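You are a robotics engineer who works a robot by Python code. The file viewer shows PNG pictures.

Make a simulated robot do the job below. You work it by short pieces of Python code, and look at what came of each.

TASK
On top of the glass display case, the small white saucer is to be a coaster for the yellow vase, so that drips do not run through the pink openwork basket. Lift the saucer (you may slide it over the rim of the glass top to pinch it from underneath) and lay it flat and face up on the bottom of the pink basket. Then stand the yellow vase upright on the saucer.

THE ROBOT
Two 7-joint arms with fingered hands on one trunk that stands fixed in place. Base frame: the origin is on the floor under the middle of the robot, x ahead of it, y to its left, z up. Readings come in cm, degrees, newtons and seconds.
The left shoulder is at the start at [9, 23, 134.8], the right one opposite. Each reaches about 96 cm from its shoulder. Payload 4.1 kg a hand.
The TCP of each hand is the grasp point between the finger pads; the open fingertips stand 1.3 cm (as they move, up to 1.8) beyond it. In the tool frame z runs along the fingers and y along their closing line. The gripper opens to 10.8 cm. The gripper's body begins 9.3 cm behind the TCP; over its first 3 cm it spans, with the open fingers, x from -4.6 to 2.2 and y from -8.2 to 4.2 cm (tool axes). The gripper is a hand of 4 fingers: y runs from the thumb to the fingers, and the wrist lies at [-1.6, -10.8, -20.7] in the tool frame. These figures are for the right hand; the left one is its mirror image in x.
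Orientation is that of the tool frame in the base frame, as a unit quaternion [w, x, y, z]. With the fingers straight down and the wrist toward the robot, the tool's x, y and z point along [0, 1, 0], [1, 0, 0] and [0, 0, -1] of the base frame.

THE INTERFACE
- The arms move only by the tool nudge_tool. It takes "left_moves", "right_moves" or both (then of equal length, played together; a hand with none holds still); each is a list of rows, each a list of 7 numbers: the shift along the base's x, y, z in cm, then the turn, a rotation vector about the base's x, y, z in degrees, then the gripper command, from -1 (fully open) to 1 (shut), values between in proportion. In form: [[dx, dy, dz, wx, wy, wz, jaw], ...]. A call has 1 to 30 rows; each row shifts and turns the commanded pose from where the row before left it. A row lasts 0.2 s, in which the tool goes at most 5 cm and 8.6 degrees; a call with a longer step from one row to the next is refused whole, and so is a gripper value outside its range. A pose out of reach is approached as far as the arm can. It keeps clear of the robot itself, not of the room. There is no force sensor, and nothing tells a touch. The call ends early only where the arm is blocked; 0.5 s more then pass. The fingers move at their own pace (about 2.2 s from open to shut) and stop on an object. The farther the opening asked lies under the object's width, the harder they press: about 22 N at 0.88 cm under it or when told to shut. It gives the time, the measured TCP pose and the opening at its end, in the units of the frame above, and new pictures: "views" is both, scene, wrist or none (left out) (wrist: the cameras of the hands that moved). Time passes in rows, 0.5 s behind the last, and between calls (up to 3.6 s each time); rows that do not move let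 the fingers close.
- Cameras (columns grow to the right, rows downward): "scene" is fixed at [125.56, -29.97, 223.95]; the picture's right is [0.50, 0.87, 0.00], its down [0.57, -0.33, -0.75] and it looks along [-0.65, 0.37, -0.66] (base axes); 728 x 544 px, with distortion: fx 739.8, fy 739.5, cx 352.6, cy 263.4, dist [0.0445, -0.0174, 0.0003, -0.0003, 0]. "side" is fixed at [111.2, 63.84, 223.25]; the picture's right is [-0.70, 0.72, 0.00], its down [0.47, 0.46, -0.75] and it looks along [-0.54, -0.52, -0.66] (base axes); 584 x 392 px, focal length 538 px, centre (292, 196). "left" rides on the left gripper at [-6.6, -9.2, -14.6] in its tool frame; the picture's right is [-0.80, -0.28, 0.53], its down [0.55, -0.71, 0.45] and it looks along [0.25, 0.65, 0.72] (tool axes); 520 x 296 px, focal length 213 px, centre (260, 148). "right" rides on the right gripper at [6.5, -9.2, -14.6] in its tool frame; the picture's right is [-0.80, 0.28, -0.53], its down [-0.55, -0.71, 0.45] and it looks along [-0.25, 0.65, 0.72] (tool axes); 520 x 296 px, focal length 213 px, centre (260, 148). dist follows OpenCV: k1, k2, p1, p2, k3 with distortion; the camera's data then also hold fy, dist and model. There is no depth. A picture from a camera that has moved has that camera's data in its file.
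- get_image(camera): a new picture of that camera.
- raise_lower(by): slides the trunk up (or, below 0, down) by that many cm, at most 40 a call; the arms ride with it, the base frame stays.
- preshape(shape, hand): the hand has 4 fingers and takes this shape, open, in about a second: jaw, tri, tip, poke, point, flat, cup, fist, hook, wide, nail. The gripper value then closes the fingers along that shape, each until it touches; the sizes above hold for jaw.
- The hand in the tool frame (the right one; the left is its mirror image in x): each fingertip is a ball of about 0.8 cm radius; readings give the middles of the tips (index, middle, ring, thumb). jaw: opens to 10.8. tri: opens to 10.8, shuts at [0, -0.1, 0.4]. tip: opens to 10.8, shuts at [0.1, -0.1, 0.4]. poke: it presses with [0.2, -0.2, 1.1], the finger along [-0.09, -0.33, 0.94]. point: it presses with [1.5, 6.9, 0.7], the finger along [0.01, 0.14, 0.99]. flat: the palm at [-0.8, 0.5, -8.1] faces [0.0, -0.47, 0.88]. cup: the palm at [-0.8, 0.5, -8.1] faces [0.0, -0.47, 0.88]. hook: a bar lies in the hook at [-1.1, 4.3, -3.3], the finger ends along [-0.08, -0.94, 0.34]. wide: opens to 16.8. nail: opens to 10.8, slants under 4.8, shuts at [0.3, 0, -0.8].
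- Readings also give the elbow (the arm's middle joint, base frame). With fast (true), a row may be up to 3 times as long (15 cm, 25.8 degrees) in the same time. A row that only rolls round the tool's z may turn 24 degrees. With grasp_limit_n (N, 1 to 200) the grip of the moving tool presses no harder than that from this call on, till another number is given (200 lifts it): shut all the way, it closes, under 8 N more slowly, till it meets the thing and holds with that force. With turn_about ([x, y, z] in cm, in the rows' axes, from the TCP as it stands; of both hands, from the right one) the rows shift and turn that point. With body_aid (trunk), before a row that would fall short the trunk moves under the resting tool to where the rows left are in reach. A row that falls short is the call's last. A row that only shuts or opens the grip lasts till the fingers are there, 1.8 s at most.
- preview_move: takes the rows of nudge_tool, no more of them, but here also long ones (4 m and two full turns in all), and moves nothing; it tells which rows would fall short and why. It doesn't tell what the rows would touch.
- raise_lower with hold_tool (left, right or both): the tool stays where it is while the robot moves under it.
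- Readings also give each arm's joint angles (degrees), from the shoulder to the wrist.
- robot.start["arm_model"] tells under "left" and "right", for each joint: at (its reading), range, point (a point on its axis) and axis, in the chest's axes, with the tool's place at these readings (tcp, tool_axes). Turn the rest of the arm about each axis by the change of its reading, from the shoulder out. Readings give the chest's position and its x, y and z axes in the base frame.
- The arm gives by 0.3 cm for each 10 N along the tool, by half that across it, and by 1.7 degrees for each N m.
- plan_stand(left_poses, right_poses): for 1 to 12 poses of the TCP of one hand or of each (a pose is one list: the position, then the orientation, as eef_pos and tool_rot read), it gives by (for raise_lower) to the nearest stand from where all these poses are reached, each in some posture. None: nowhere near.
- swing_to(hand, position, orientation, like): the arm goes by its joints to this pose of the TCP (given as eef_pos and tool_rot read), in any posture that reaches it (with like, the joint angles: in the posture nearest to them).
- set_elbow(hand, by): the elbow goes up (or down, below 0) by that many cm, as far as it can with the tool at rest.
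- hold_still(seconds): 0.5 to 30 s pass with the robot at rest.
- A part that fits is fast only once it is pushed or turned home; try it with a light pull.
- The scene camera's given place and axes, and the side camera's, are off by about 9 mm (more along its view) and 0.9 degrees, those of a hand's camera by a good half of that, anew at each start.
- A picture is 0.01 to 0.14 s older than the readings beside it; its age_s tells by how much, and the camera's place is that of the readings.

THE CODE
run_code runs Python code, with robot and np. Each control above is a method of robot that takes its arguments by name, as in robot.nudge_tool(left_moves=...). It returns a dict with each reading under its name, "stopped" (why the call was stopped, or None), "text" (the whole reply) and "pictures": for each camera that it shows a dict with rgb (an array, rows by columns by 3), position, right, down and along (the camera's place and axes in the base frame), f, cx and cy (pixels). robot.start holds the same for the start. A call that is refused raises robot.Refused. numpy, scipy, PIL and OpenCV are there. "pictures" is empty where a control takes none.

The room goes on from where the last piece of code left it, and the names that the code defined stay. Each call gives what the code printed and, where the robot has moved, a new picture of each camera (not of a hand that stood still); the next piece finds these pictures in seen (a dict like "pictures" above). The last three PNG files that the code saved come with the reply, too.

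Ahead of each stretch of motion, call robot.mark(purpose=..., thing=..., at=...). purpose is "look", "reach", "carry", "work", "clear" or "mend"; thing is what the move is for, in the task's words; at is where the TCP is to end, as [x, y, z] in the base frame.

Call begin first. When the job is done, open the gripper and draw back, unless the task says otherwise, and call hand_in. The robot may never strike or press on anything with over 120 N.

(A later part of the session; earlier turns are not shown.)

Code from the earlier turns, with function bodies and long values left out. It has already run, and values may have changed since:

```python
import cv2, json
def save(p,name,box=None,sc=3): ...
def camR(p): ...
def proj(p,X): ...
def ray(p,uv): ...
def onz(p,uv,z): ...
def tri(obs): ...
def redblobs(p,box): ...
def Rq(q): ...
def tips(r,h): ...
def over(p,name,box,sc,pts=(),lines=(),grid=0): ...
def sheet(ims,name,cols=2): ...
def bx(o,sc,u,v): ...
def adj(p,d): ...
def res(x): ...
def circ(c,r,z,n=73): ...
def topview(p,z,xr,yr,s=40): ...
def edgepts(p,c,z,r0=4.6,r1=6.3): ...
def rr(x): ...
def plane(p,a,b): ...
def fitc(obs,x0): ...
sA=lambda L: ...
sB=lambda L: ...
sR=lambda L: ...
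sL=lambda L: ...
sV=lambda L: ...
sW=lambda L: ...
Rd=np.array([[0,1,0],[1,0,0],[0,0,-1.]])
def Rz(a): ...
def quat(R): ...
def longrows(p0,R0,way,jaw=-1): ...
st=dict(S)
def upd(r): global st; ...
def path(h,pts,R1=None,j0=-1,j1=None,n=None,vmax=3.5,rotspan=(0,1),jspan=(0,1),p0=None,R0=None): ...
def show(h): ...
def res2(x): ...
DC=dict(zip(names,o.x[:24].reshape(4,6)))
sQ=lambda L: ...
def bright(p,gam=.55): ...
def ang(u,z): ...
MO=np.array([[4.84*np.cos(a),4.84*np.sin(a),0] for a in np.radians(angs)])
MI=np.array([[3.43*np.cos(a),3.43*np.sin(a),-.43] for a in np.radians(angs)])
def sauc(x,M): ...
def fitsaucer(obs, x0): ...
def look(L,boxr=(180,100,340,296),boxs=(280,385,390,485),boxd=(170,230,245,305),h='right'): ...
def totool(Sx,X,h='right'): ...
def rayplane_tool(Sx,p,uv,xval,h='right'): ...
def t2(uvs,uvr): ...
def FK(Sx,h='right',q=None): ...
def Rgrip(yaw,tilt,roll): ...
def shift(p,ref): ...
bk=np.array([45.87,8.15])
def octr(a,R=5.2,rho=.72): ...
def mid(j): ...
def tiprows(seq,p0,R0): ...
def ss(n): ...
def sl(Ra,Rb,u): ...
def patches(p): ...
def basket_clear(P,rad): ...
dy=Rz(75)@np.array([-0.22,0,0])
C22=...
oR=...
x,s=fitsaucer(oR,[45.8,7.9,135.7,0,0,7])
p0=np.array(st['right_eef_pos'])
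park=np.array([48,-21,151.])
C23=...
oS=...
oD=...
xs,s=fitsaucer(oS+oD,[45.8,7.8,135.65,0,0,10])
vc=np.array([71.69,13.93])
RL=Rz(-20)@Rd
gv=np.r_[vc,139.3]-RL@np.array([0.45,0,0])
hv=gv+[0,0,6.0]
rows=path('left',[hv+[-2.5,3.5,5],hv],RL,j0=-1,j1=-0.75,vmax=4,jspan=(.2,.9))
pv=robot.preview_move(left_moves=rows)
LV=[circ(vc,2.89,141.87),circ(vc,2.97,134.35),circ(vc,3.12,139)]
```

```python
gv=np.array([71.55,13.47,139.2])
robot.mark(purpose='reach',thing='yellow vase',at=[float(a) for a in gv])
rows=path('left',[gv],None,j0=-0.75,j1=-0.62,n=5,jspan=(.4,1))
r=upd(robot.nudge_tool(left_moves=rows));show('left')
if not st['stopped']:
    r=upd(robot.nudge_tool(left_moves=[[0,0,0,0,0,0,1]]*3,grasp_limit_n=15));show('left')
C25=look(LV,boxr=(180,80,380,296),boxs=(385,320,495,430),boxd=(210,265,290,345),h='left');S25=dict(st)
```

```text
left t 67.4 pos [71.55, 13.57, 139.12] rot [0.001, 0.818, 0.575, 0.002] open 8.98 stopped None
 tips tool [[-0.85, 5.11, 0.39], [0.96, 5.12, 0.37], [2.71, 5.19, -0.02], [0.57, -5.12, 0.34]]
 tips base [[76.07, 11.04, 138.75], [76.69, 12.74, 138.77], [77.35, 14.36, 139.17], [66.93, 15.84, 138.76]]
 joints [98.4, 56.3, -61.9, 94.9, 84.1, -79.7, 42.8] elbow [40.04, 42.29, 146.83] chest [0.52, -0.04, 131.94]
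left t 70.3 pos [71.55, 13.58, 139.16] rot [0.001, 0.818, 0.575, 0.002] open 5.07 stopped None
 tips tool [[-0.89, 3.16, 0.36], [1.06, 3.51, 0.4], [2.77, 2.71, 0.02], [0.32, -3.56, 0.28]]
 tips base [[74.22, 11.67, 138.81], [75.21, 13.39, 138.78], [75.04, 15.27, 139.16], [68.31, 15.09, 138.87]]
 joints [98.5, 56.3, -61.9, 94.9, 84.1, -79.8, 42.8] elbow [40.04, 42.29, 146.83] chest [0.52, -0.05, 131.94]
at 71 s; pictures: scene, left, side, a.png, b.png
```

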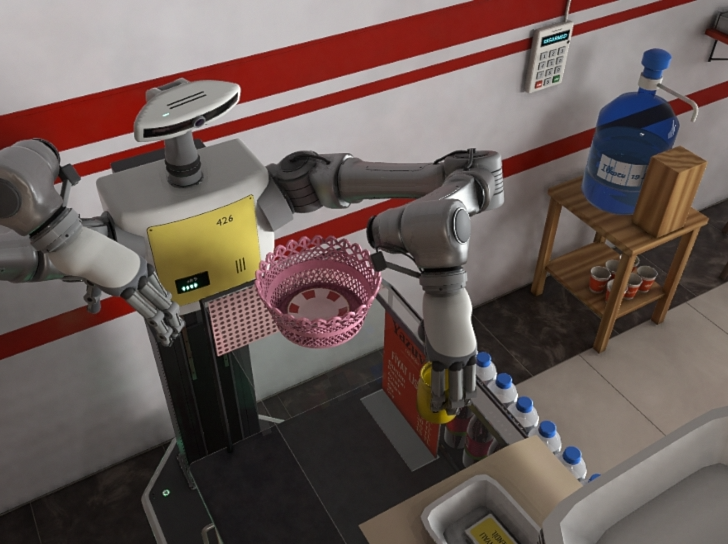

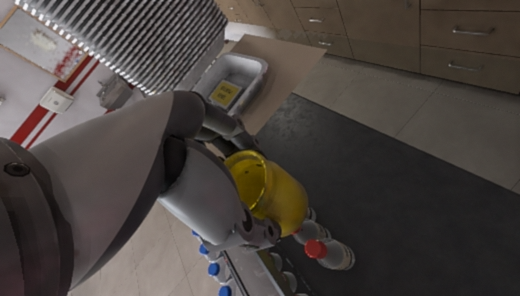

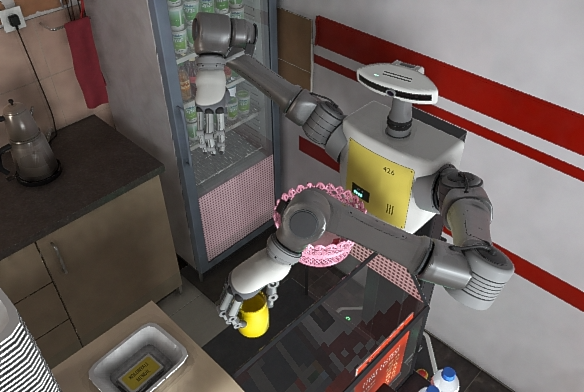

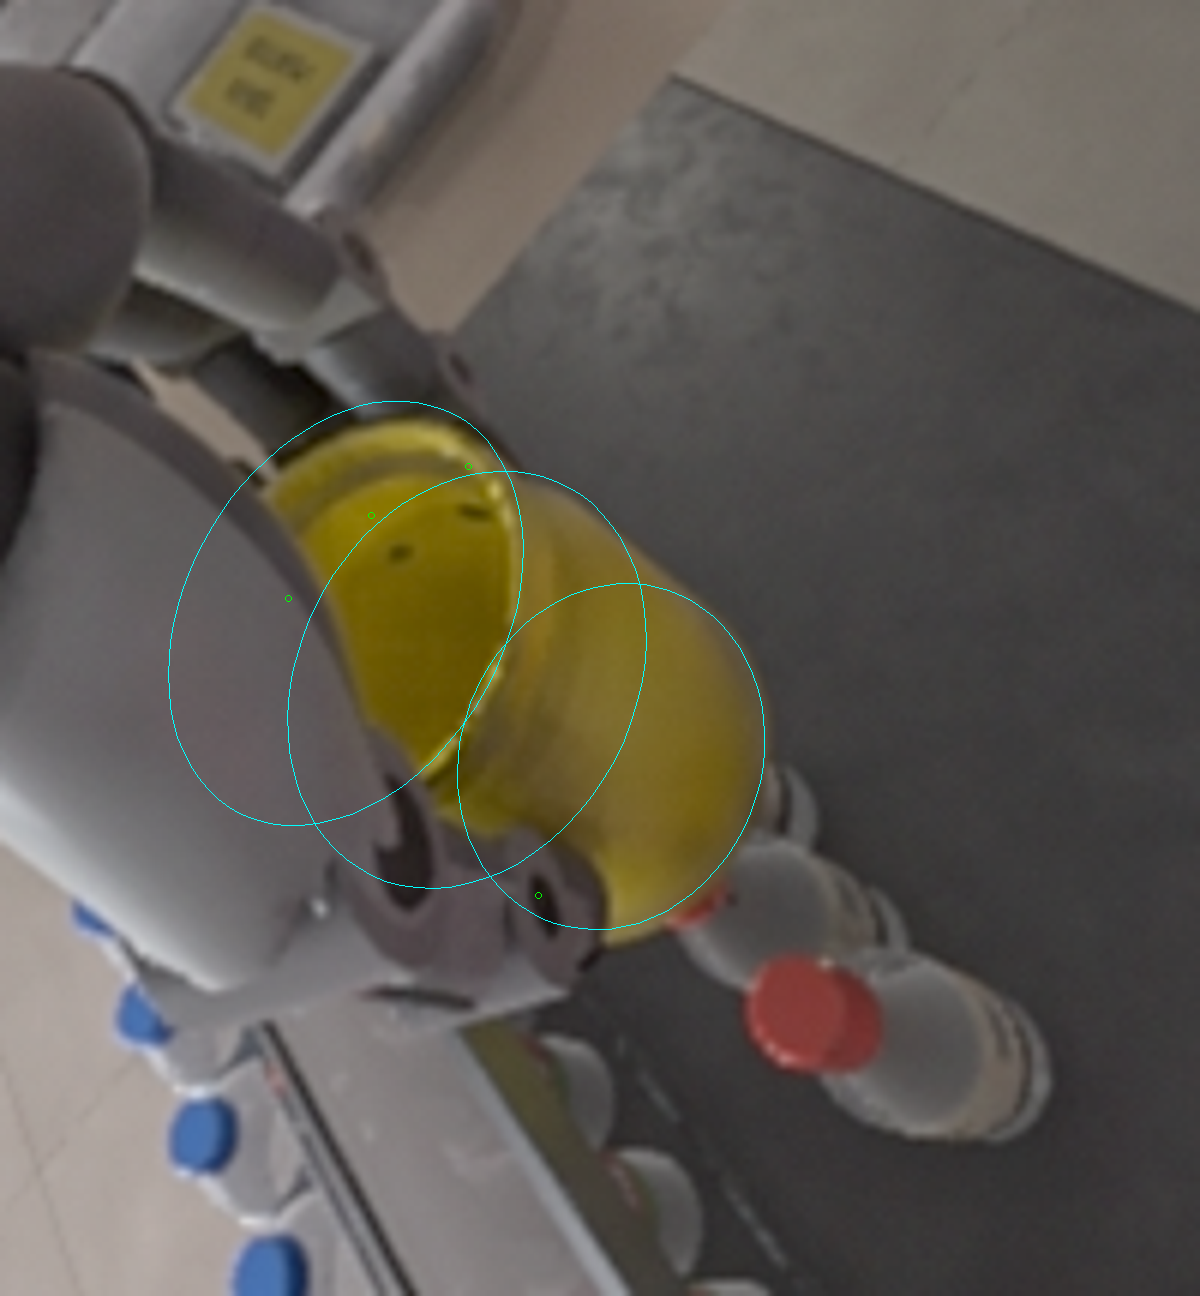

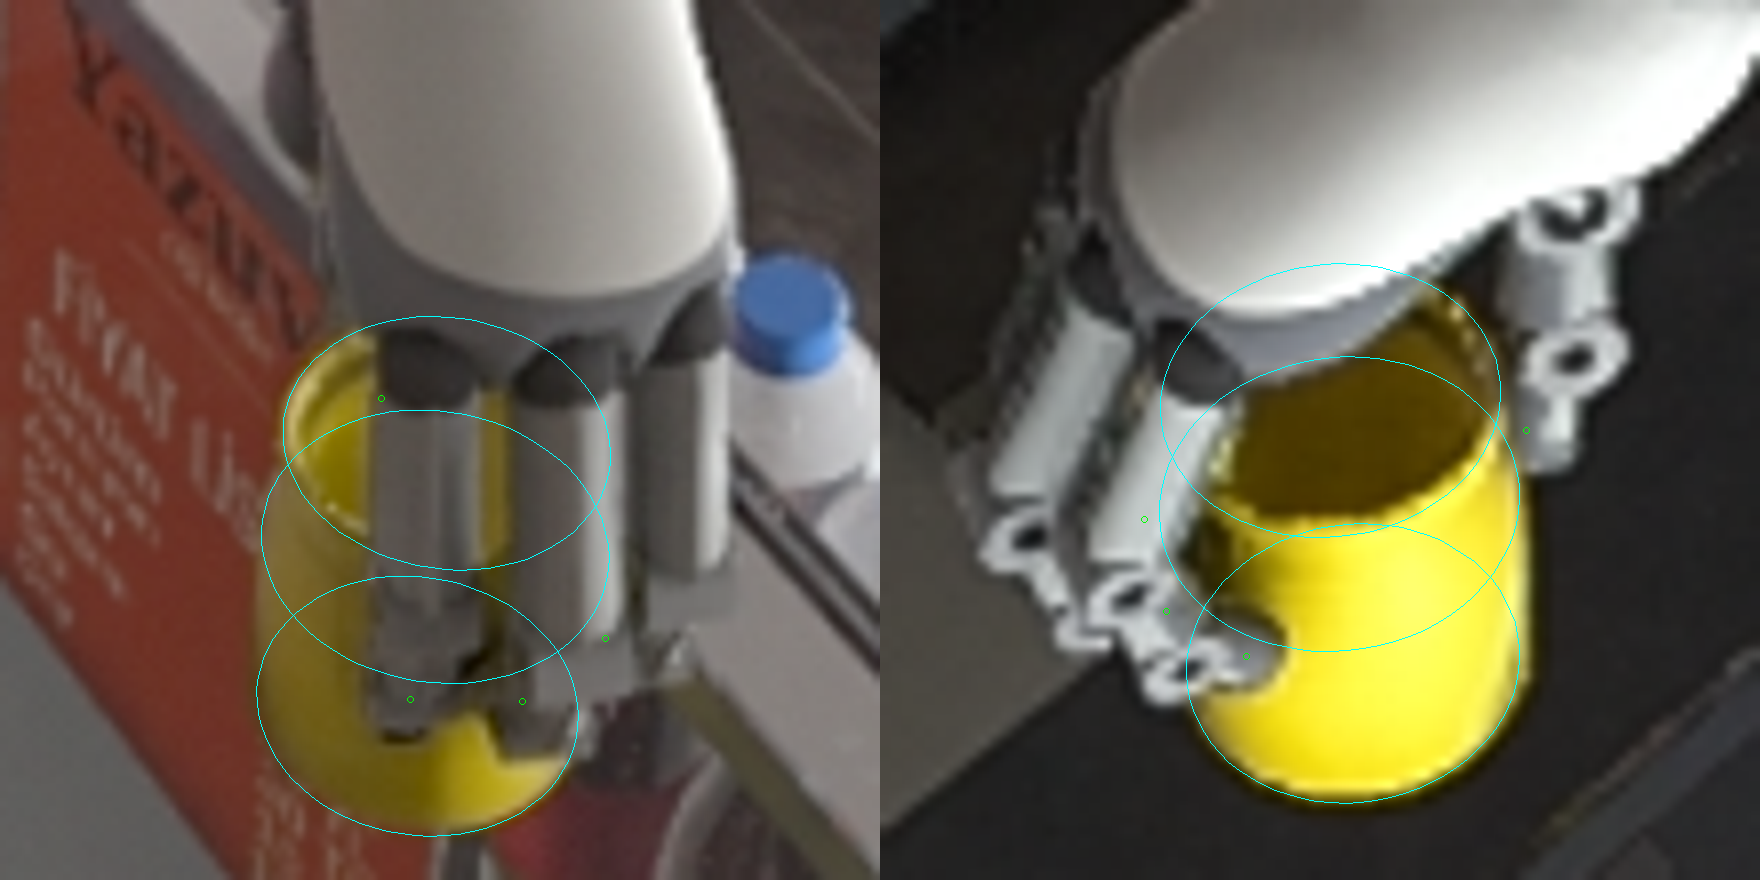

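```python
def yel(p):
    im=p['rgb'].astype(float)[140:260,200:340]; m=(im[...,0]>1.6*im[...,2]+8)&(im[...,1]>1.4*im[...,2]+8)
    n,l,stt,ce=cv2.connectedComponentsWithStats(m.astype(np.uint8)); i=1+np.argmax(stt[1:,4]); return np.r_[ce[i],stt[i,4]]
y0=yel(C25['left']);print(y0)
vt=totool(S25,[71.62,13.95,134.12],'left');print('vase foot in tool',vt)
RL2=Rz(-28)@Rd
sp=np.array([45.75,7.65])
tgt=np.r_[sp,134.9]-RL2@vt;print(tgt)
robot.mark(purpose='carry',thing='yellow vase',at=[float(a) for a in tgt])
r=upd(robot.nudge_tool(left_moves=[[0,0,dz,0,0,0,1] for dz in (0.3,0.7,0.5)],views='wrist'));show('left')
y1=yel(r['pictures']['left']);print(y1)
if np.abs(y1-y0)[:2].max()<2 and st['left_opening']>4.7:
    p0=np.array([71.55,13.55,140.68])
    rows=path('left',[(70.8,13.4,145),(66,12.2,150),(58,10.3,151.6),(49.5,8.2,151),(tgt[0]+.2,tgt[1],147.5),tgt+[0,0,3]],RL2,j0=1,n=18,p0=p0)
    p=p0.copy();cl=[]
    for row in rows:
        p=p+row[:3]; cl.append(basket_clear(circ(p[:2]+[0.1,0.35],3.1,p[2]-5.05,25),np.zeros(25)).min())
    print(np.array(cl))
    pv=robot.preview_move(left_moves=rows);print(pv['text'])
    if min(cl)>1.2 and 'every row is in reach' in pv['text']:
        r=upd(robot.nudge_tool(left_moves=rows,views='both'));show('left');print(yel(r['pictures']['left']))
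        foot=np.array(st['left_eef_pos'])+Rq(st['left_tool_rot'])@vt;print('foot',foot)
        C26=look([circ(sp,5.2,135.5),circ(foot[:2],2.97,foot[2]+.23),circ(foot[:2],2.89,foot[2]+7.75)],boxr=(190,100,390,296),boxs=(265,235,375,345),boxd=(280,185,360,265),h='left');S26=dict(st)
```

```text
[  67.25   49.61 4085.  ]
vase foot in tool [ 0.36 -0.08  5.04]
[ 45.65   7.29 139.94]
left t 71.8 pos [71.45, 13.57, 140.74] rot [0.001, 0.818, 0.575, 0.001] open 5.07 stopped None
 tips tool [[-0.89, 3.16, 0.36], [1.06, 3.51, 0.4], [2.77, 2.71, 0.02], [0.32, -3.56, 0.28]]
 tips base [[74.12, 11.66, 140.39], [75.11, 13.38, 140.35], [74.94, 15.26, 140.73], [68.21, 15.08, 140.45]]
 joints [99.9, 55.8, -61.3, 93.1, 85.1, -81.1, 41.8] elbow [40.23, 41.98, 147.34] chest [0.53, -0.05, 131.94]
[  67.65   50.12 4102.  ]
[15.   14.58 13.8  12.76 11.09  8.86  6.58  4.2   3.04  3.    2.81  3.91  5.53  5.79  5.22  4.79  4.52  4.42]
every row is in reach
left fingertips at the last pose, as now bent (base frame): [[47.8, 5.0, 142.6], [48.9, 6.5, 142.6], [49.2, 8.4, 143.0], [42.4, 9.2, 142.7]]
left t 76.1 pos [45.37, 7.14, 143.04] rot [-0.001, 0.859, 0.513, -0.003] open 4.94 stopped None
 tips tool [[-0.78, 3.12, 0.53], [0.84, 3.4, 0.36], [2.7, 2.77, 0.01], [0.32, -3.56, 0.28]]
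 tips base [[47.74, 4.97, 142.5], [48.76, 6.27, 142.66], [49.09, 8.2, 143.01], [42.39, 9.11, 142.78]]
 joints [108.6, 66.7, -50.4, 132.6, 102.3, -86.1, 69.2] elbow [34.23, 46.29, 152.53] chest [0.52, 0.04, 131.8]
[  64.44   47.67 3494.  ]
foot [ 45.44   7.49 138.  ]
at 76 s; pictures: scene, right, left, side, a.png, b.png
```

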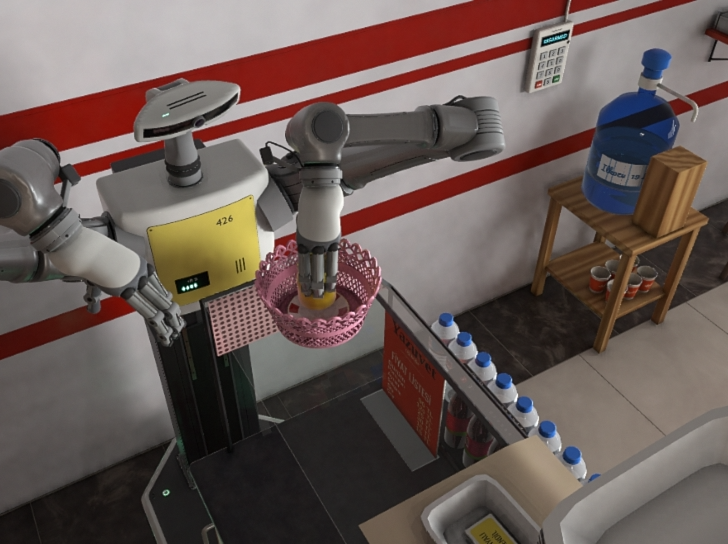

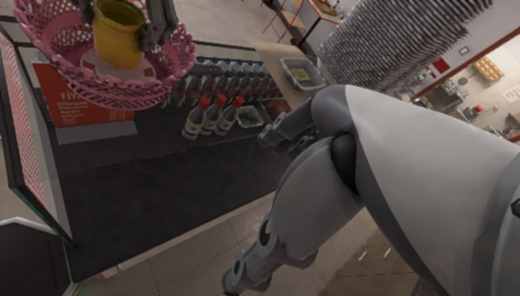

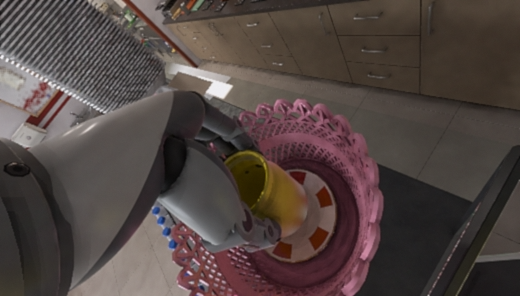

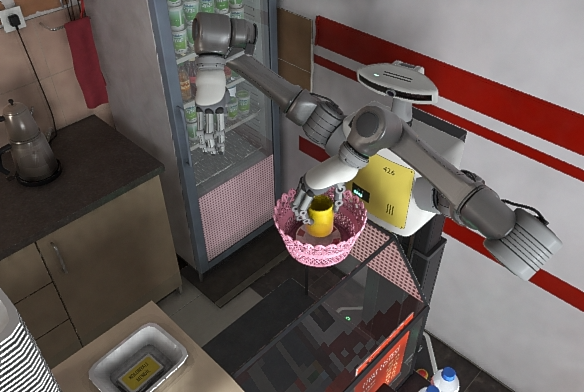

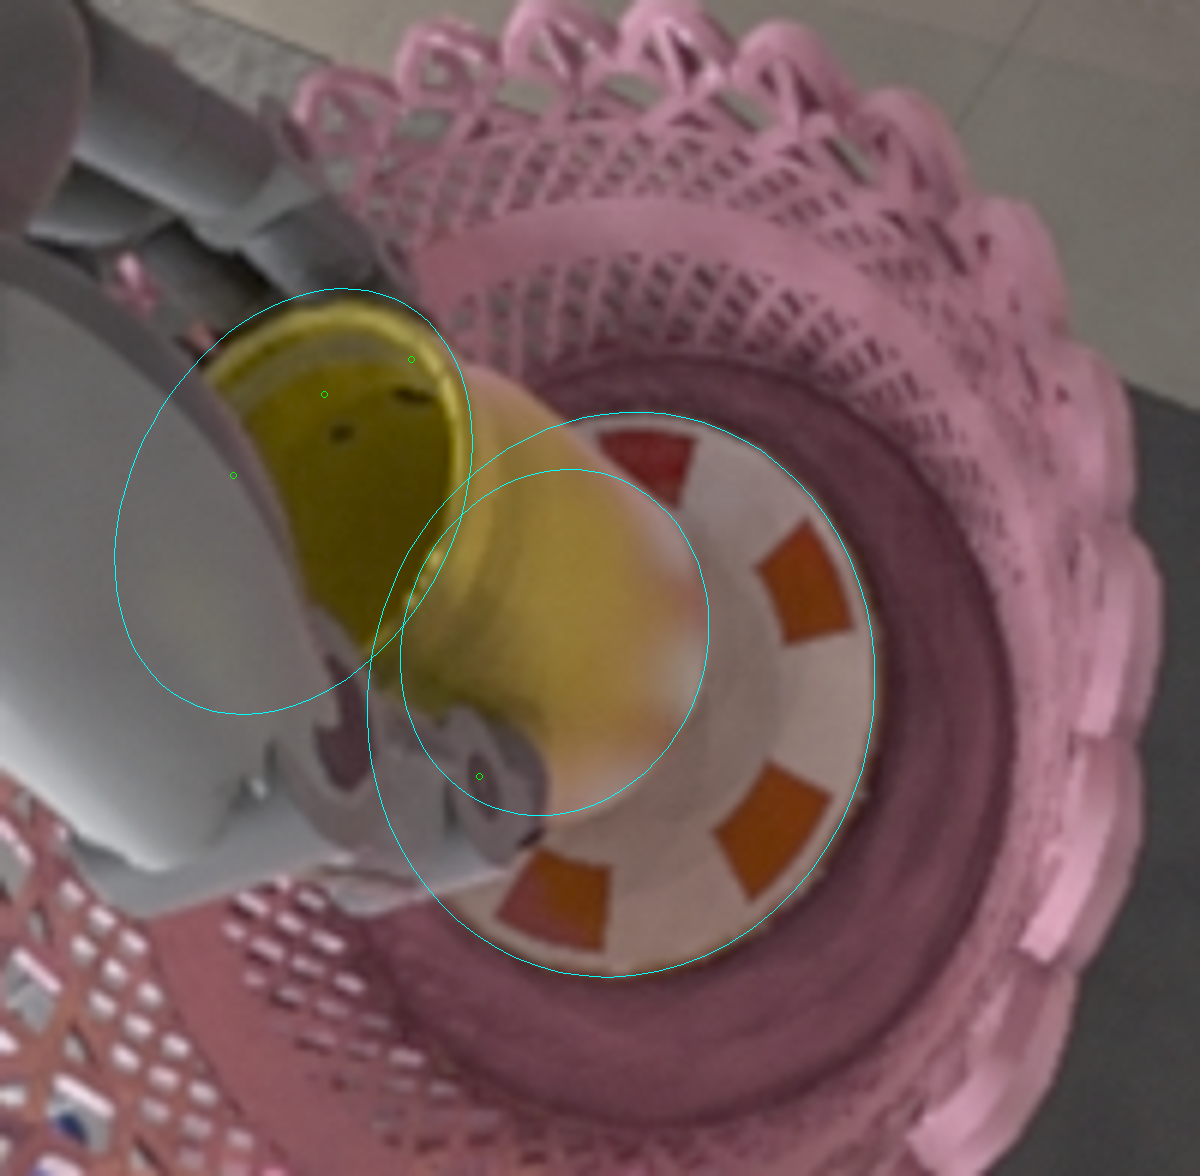

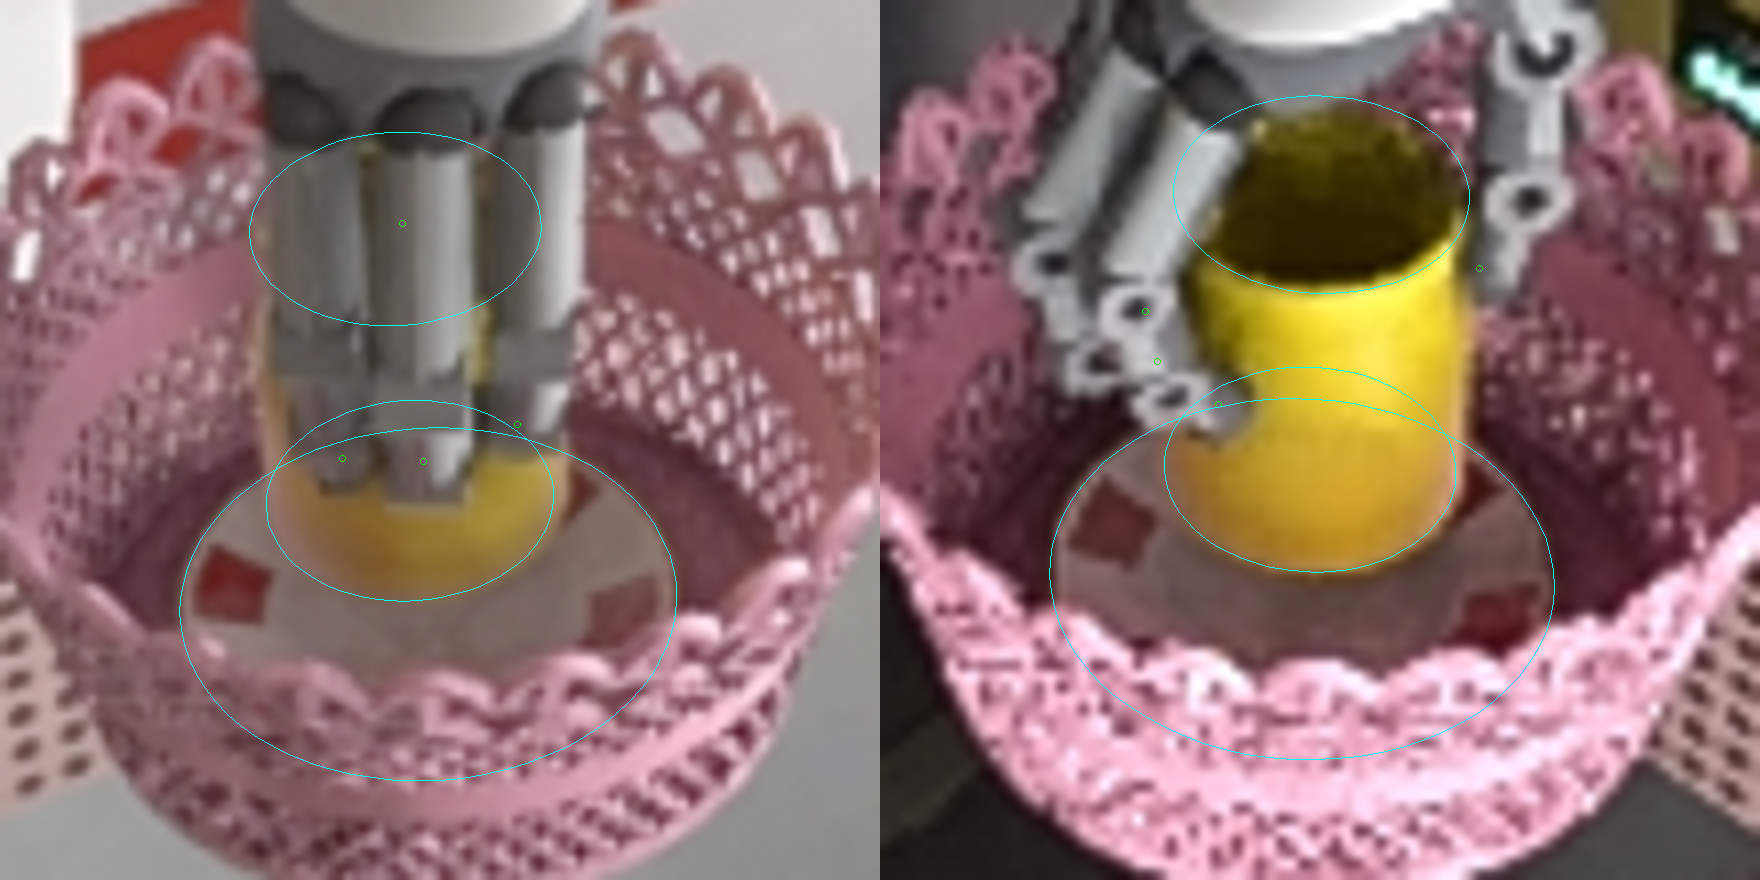

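```python
pl_=robot.get_image(camera='left')['pictures']['left'];Cl=adj(pl_,DC['left'])
print(r['pictures']['left']['position'],pl_['position'],pl_['along'],r['pictures']['left']['along'])
oL=[(C26['left'],bx((190,100),6,*u),MO) for u in [(697,437),(808,516),(853,628),(833,796),(754,903),(604,953),(494,914)]]+[(C26['left'],bx((190,100),6,*u),MI) for u in [(680,508),(756,567),(785,646),(771,760),(713,832),(611,869)]]
print(fitsaucer(oL,[45.75,7.65,135.6,0,0,10]));print(fitsaucer(oL+oS+oD,[45.75,7.65,135.6,0,0,10]))
Cn={k:adj(robot.get_image(camera=k)['pictures'][k],DC[k]) for k in ('scene','side','right')}
LL=[circ(foot[:2],2.97,foot[2]+.23),circ(foot[:2],2.89,foot[2]+7.75),circ(foot[:2],3.1,foot[2]+4),circ(sp,5.2,135.5)]
sheet([over(bright(Cn['right'],.7),None,(60,0,180,100),8,[],LL),over(Cn['side'],None,(290,190,350,255),13,[],LL),over(bright(Cn['scene'],.7),None,(280,255,360,330),11,[],LL)],'a.png')
```

```text
[ 34.08   5.81 157.74] [ 34.08   5.81 157.74] [ 0.69 -0.09 -0.72] [ 0.69 -0.09 -0.72]
(array([ 45.67,   7.58, 135.45,  -0.45,  -0.02,  10.43]), np.float64(0.2768387623902412))
(array([ 45.66,   7.59, 135.5 ,  -0.23,   0.62,  10.46]), np.float64(0.30945500970445433))
at 76 s; pictures: a.png
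```

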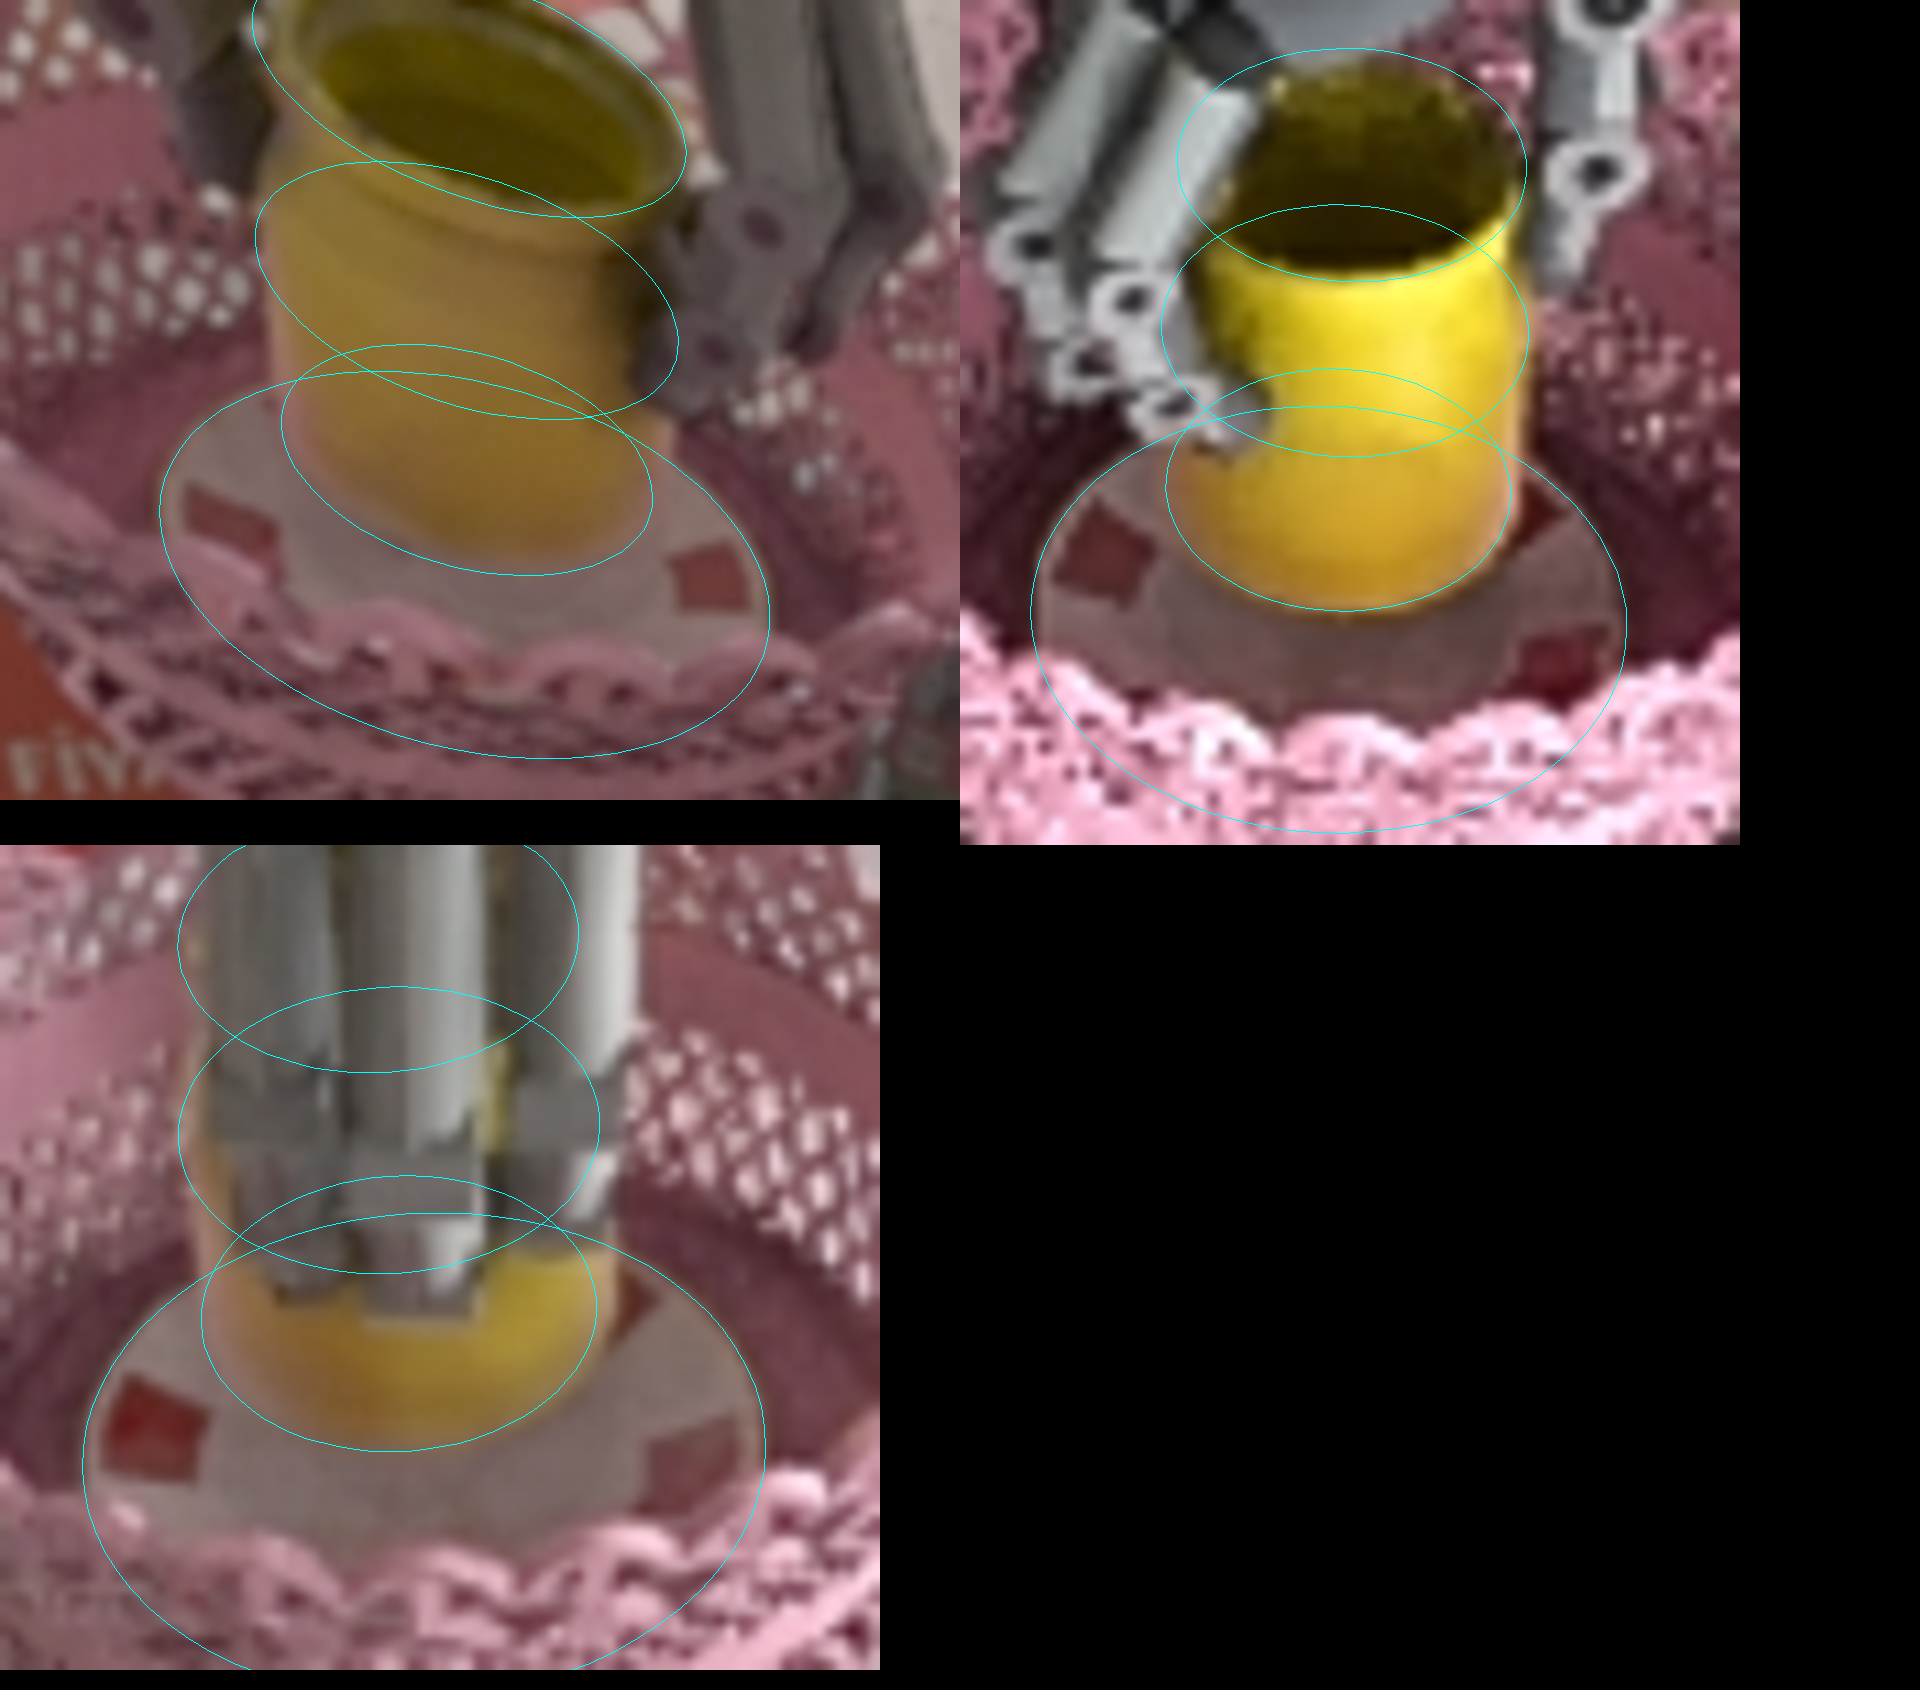

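```python
p0=np.array(st['left_eef_pos']);tg=p0+[0.22,-0.02,-3.2]
robot.mark(purpose='carry',thing='yellow vase',at=[float(a) for a in tg])
rows=[[dx,dy,dz,0,0,0,1] for dx,dy,dz in ((0.06,-0.01,-0.4),(0.1,-0.01,-0.85),(0.06,0,-0.8),(0,0,-0.55),(0,0,-0.35),(0,0,-0.17),(0,0,-0.08),(0,0,0))]
r=upd(robot.nudge_tool(left_moves=rows));show('left');print(tg)
foot=np.array(st['left_eef_pos'])+Rq(st['left_tool_rot'])@vt;print('foot',foot)
sp=np.array([45.68,7.6])
def look3():
    Cn={k:adj(robot.get_image(camera=k)['pictures'][k],DC[k]) for k in ('scene','side','right','left')}
    LL=[circ(sp,2.97,135.08),circ(sp,2.89,142.6),circ(sp,5.2,135.45)]
    sheet([over(bright(Cn['right'],.7),None,(60,5,180,105),7,[],LL),over(Cn['side'],None,(290,195,350,260),11,[],LL),over(bright(Cn['scene'],.7),None,(278,255,358,330),9.5,[],LL),over(bright(Cn['left'],.7),None,(200,130,360,280),4.7,[],LL)],'a.png')
    return Cn
C27=look3()
```

```text
left t 78.2 pos [45.62, 7.22, 140.13] rot [0.0, 0.858, 0.513, -0.002] open 5.05 stopped None
 tips tool [[-0.82, 3.11, 0.4], [0.84, 3.4, 0.36], [2.7, 2.77, 0.01], [0.32, -3.56, 0.28]]
 tips base [[47.97, 5.02, 139.73], [49.01, 6.35, 139.76], [49.34, 8.29, 140.11], [42.63, 9.19, 139.86]]
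 joints [105.4, 66.8, -51.7, 136.2, 98.4, -84.2, 71.2] elbow [34.08, 46.88, 150.99] chest [0.49, 0.06, 131.8]
[ 45.59   7.12 139.84]
foot [ 45.7    7.57 135.09]
at 78 s; pictures: scene, left, side, a.png
```

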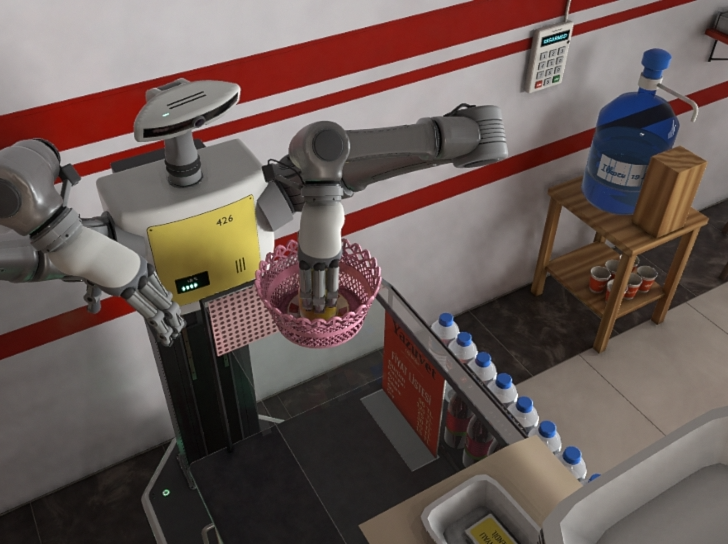

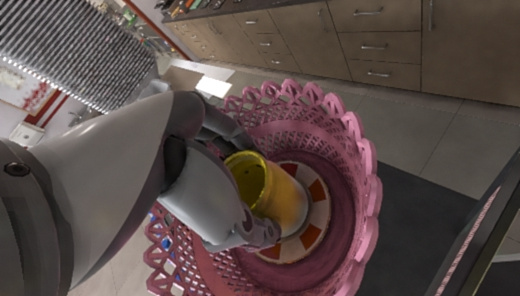

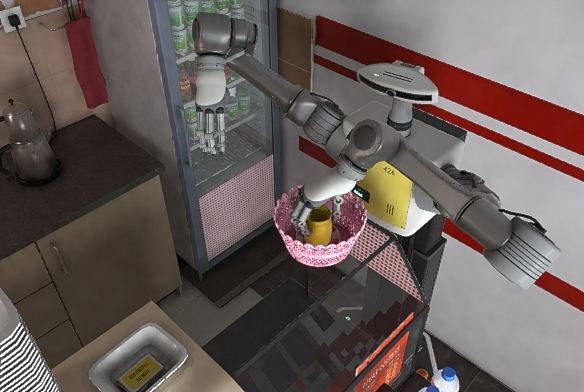

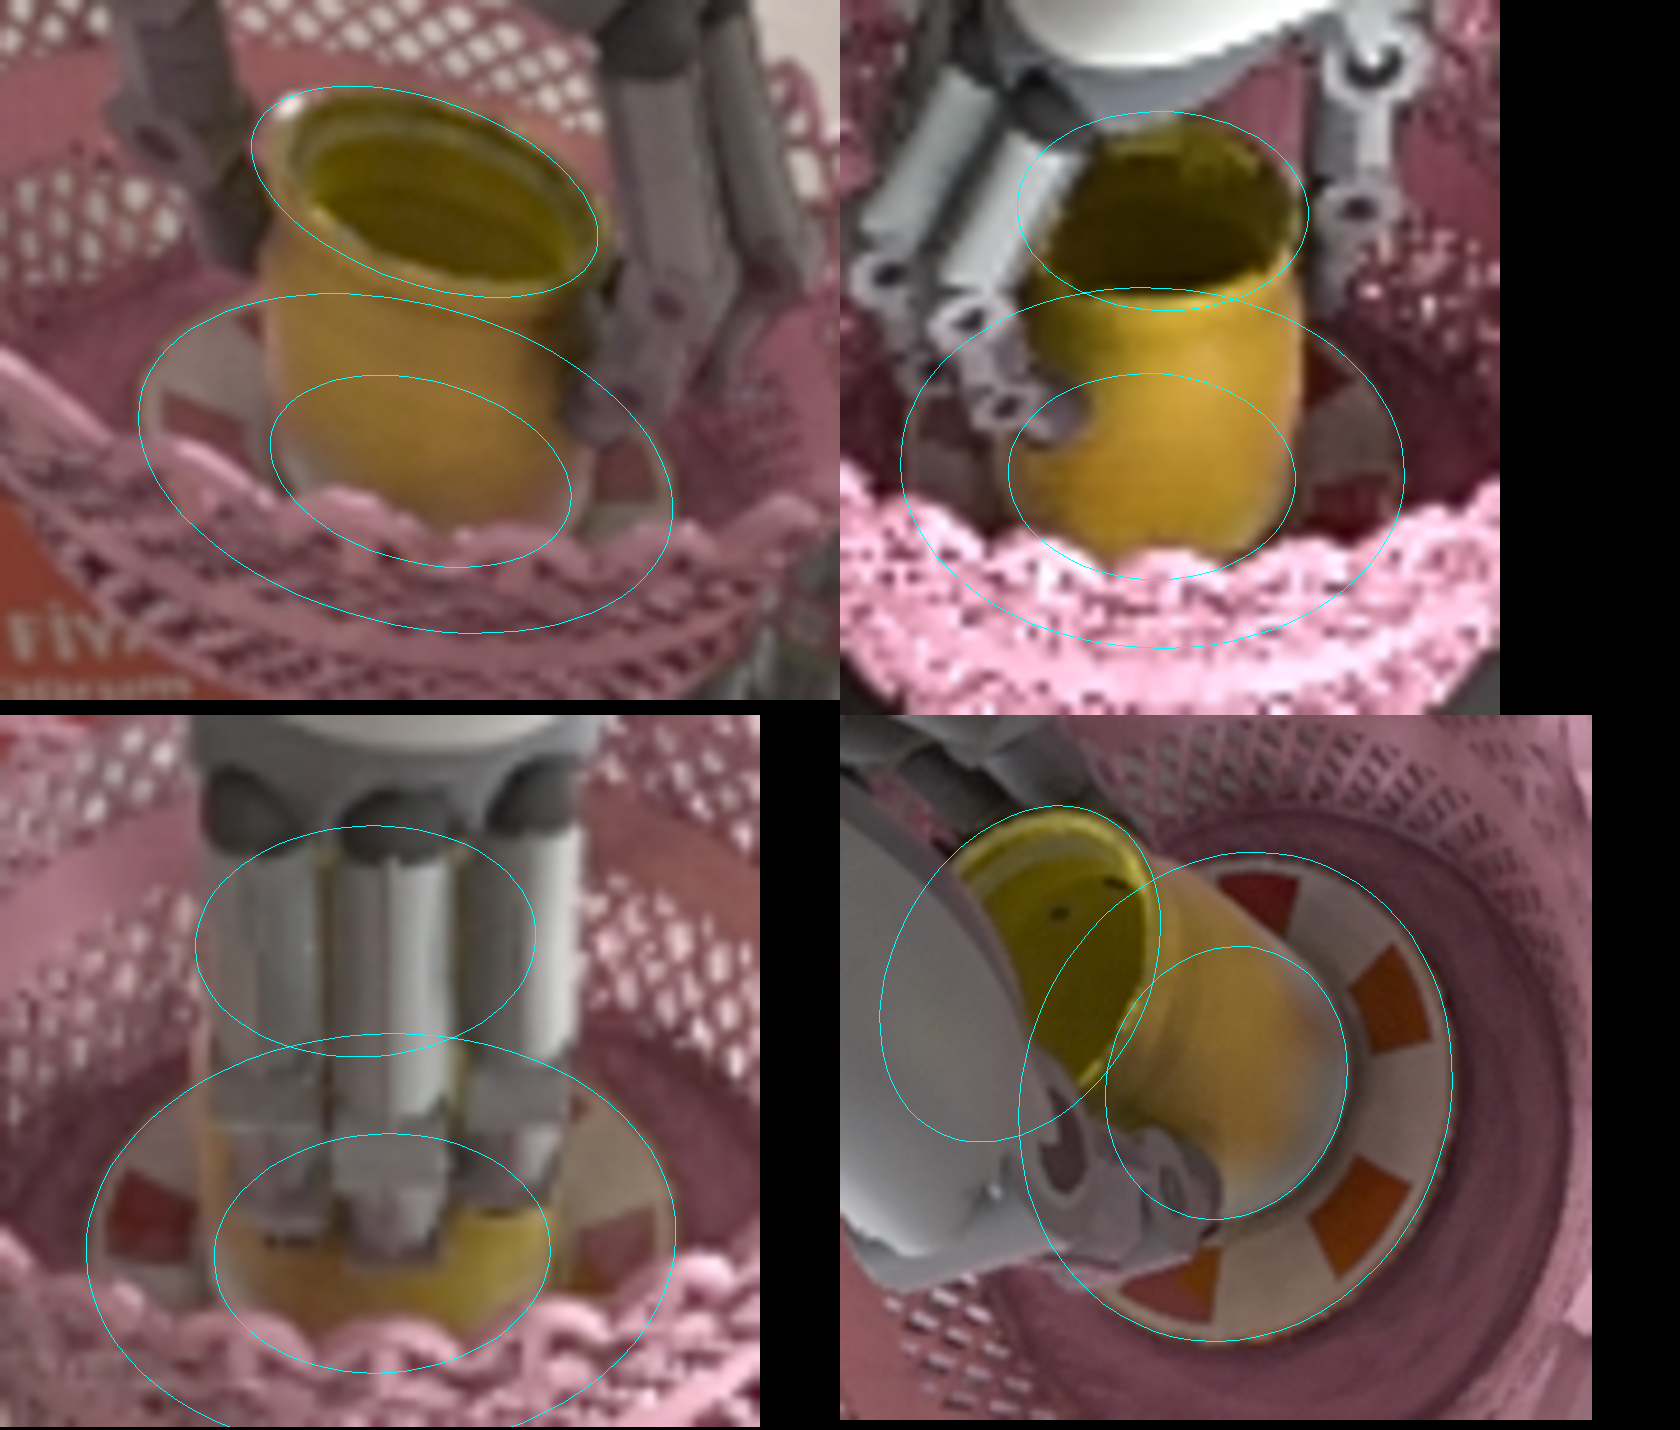

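```python
park=np.array([52,27,155.])
robot.mark(purpose='clear',thing='yellow vase',at=[float(a) for a in park])
r=upd(robot.nudge_tool(left_moves=[[0,0,0.1,0,0,0,-0.05],[0,0,0.1,0,0,0,-0.3],[0,0,0,0,0,0,-0.56]]));show('left')
T=tips(st,'left');print('tip radii',np.linalg.norm(T[:,:2]-sp,axis=1))
if np.linalg.norm(T[:,:2]-sp,axis=1).min()>4.3:
    p0=np.array(st['left_eef_pos'])
    rows=path('left',[p0+[0,0,3],p0+[0,0,6.5],p0+[1,3.5,11.5],park],Rz(-15)@Rd,j0=-0.56,j1=-1,n=13,rotspan=(.3,1),jspan=(.3,.8))
    pv=robot.preview_move(left_moves=rows);print(pv['text'])
    if 'every row is in reach' in pv['text']:
        r=upd(robot.nudge_tool(left_moves=rows,views='both'));show('left')
C28=look3()
```

```text
left t 80.2 pos [45.65, 7.23, 140.18] rot [0.0, 0.858, 0.513, -0.002] open 8.53 stopped None
 tips tool [[-0.89, 4.93, 0.49], [0.92, 4.93, 0.49], [2.74, 4.97, 0.03], [0.61, -5.02, 0.33]]
 tips base [[49.57, 4.11, 139.68], [50.43, 5.71, 139.68], [51.32, 7.29, 140.13], [41.52, 10.14, 139.86]]
 joints [105.5, 66.8, -51.7, 136.0, 98.6, -84.3, 71.0] elbow [34.08, 46.88, 150.99] chest [0.5, 0.05, 131.8]
tip radii [5.22 5.11 5.65 4.88]
every row is in reach
left fingertips at the last pose, as now bent (base frame): [[56.6, 24.9, 154.4], [57.1, 26.6, 154.5], [57.6, 28.3, 154.9], [47.4, 28.9, 154.6]]
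left t 83.6 pos [51.96, 27.16, 154.96] rot [-0.003, 0.793, 0.609, -0.002] open 10.52 stopped None
 tips tool [[-0.88, 6.03, 0.46], [1.02, 6.06, 0.43], [2.72, 6.19, 0.15], [0.7, -6.12, 0.28]]
 tips base [[57.56, 24.75, 154.46], [58.07, 26.58, 154.49], [58.64, 28.19, 154.77], [46.23, 29.42, 154.72]]
 joints [110.1, 80.4, -48.9, 107.4, 105.9, -99.9, 44.7] elbow [26.48, 51.95, 152.79] chest [0.4, 0.04, 131.89]
at 84 s; pictures: scene, left, side, a.png
```

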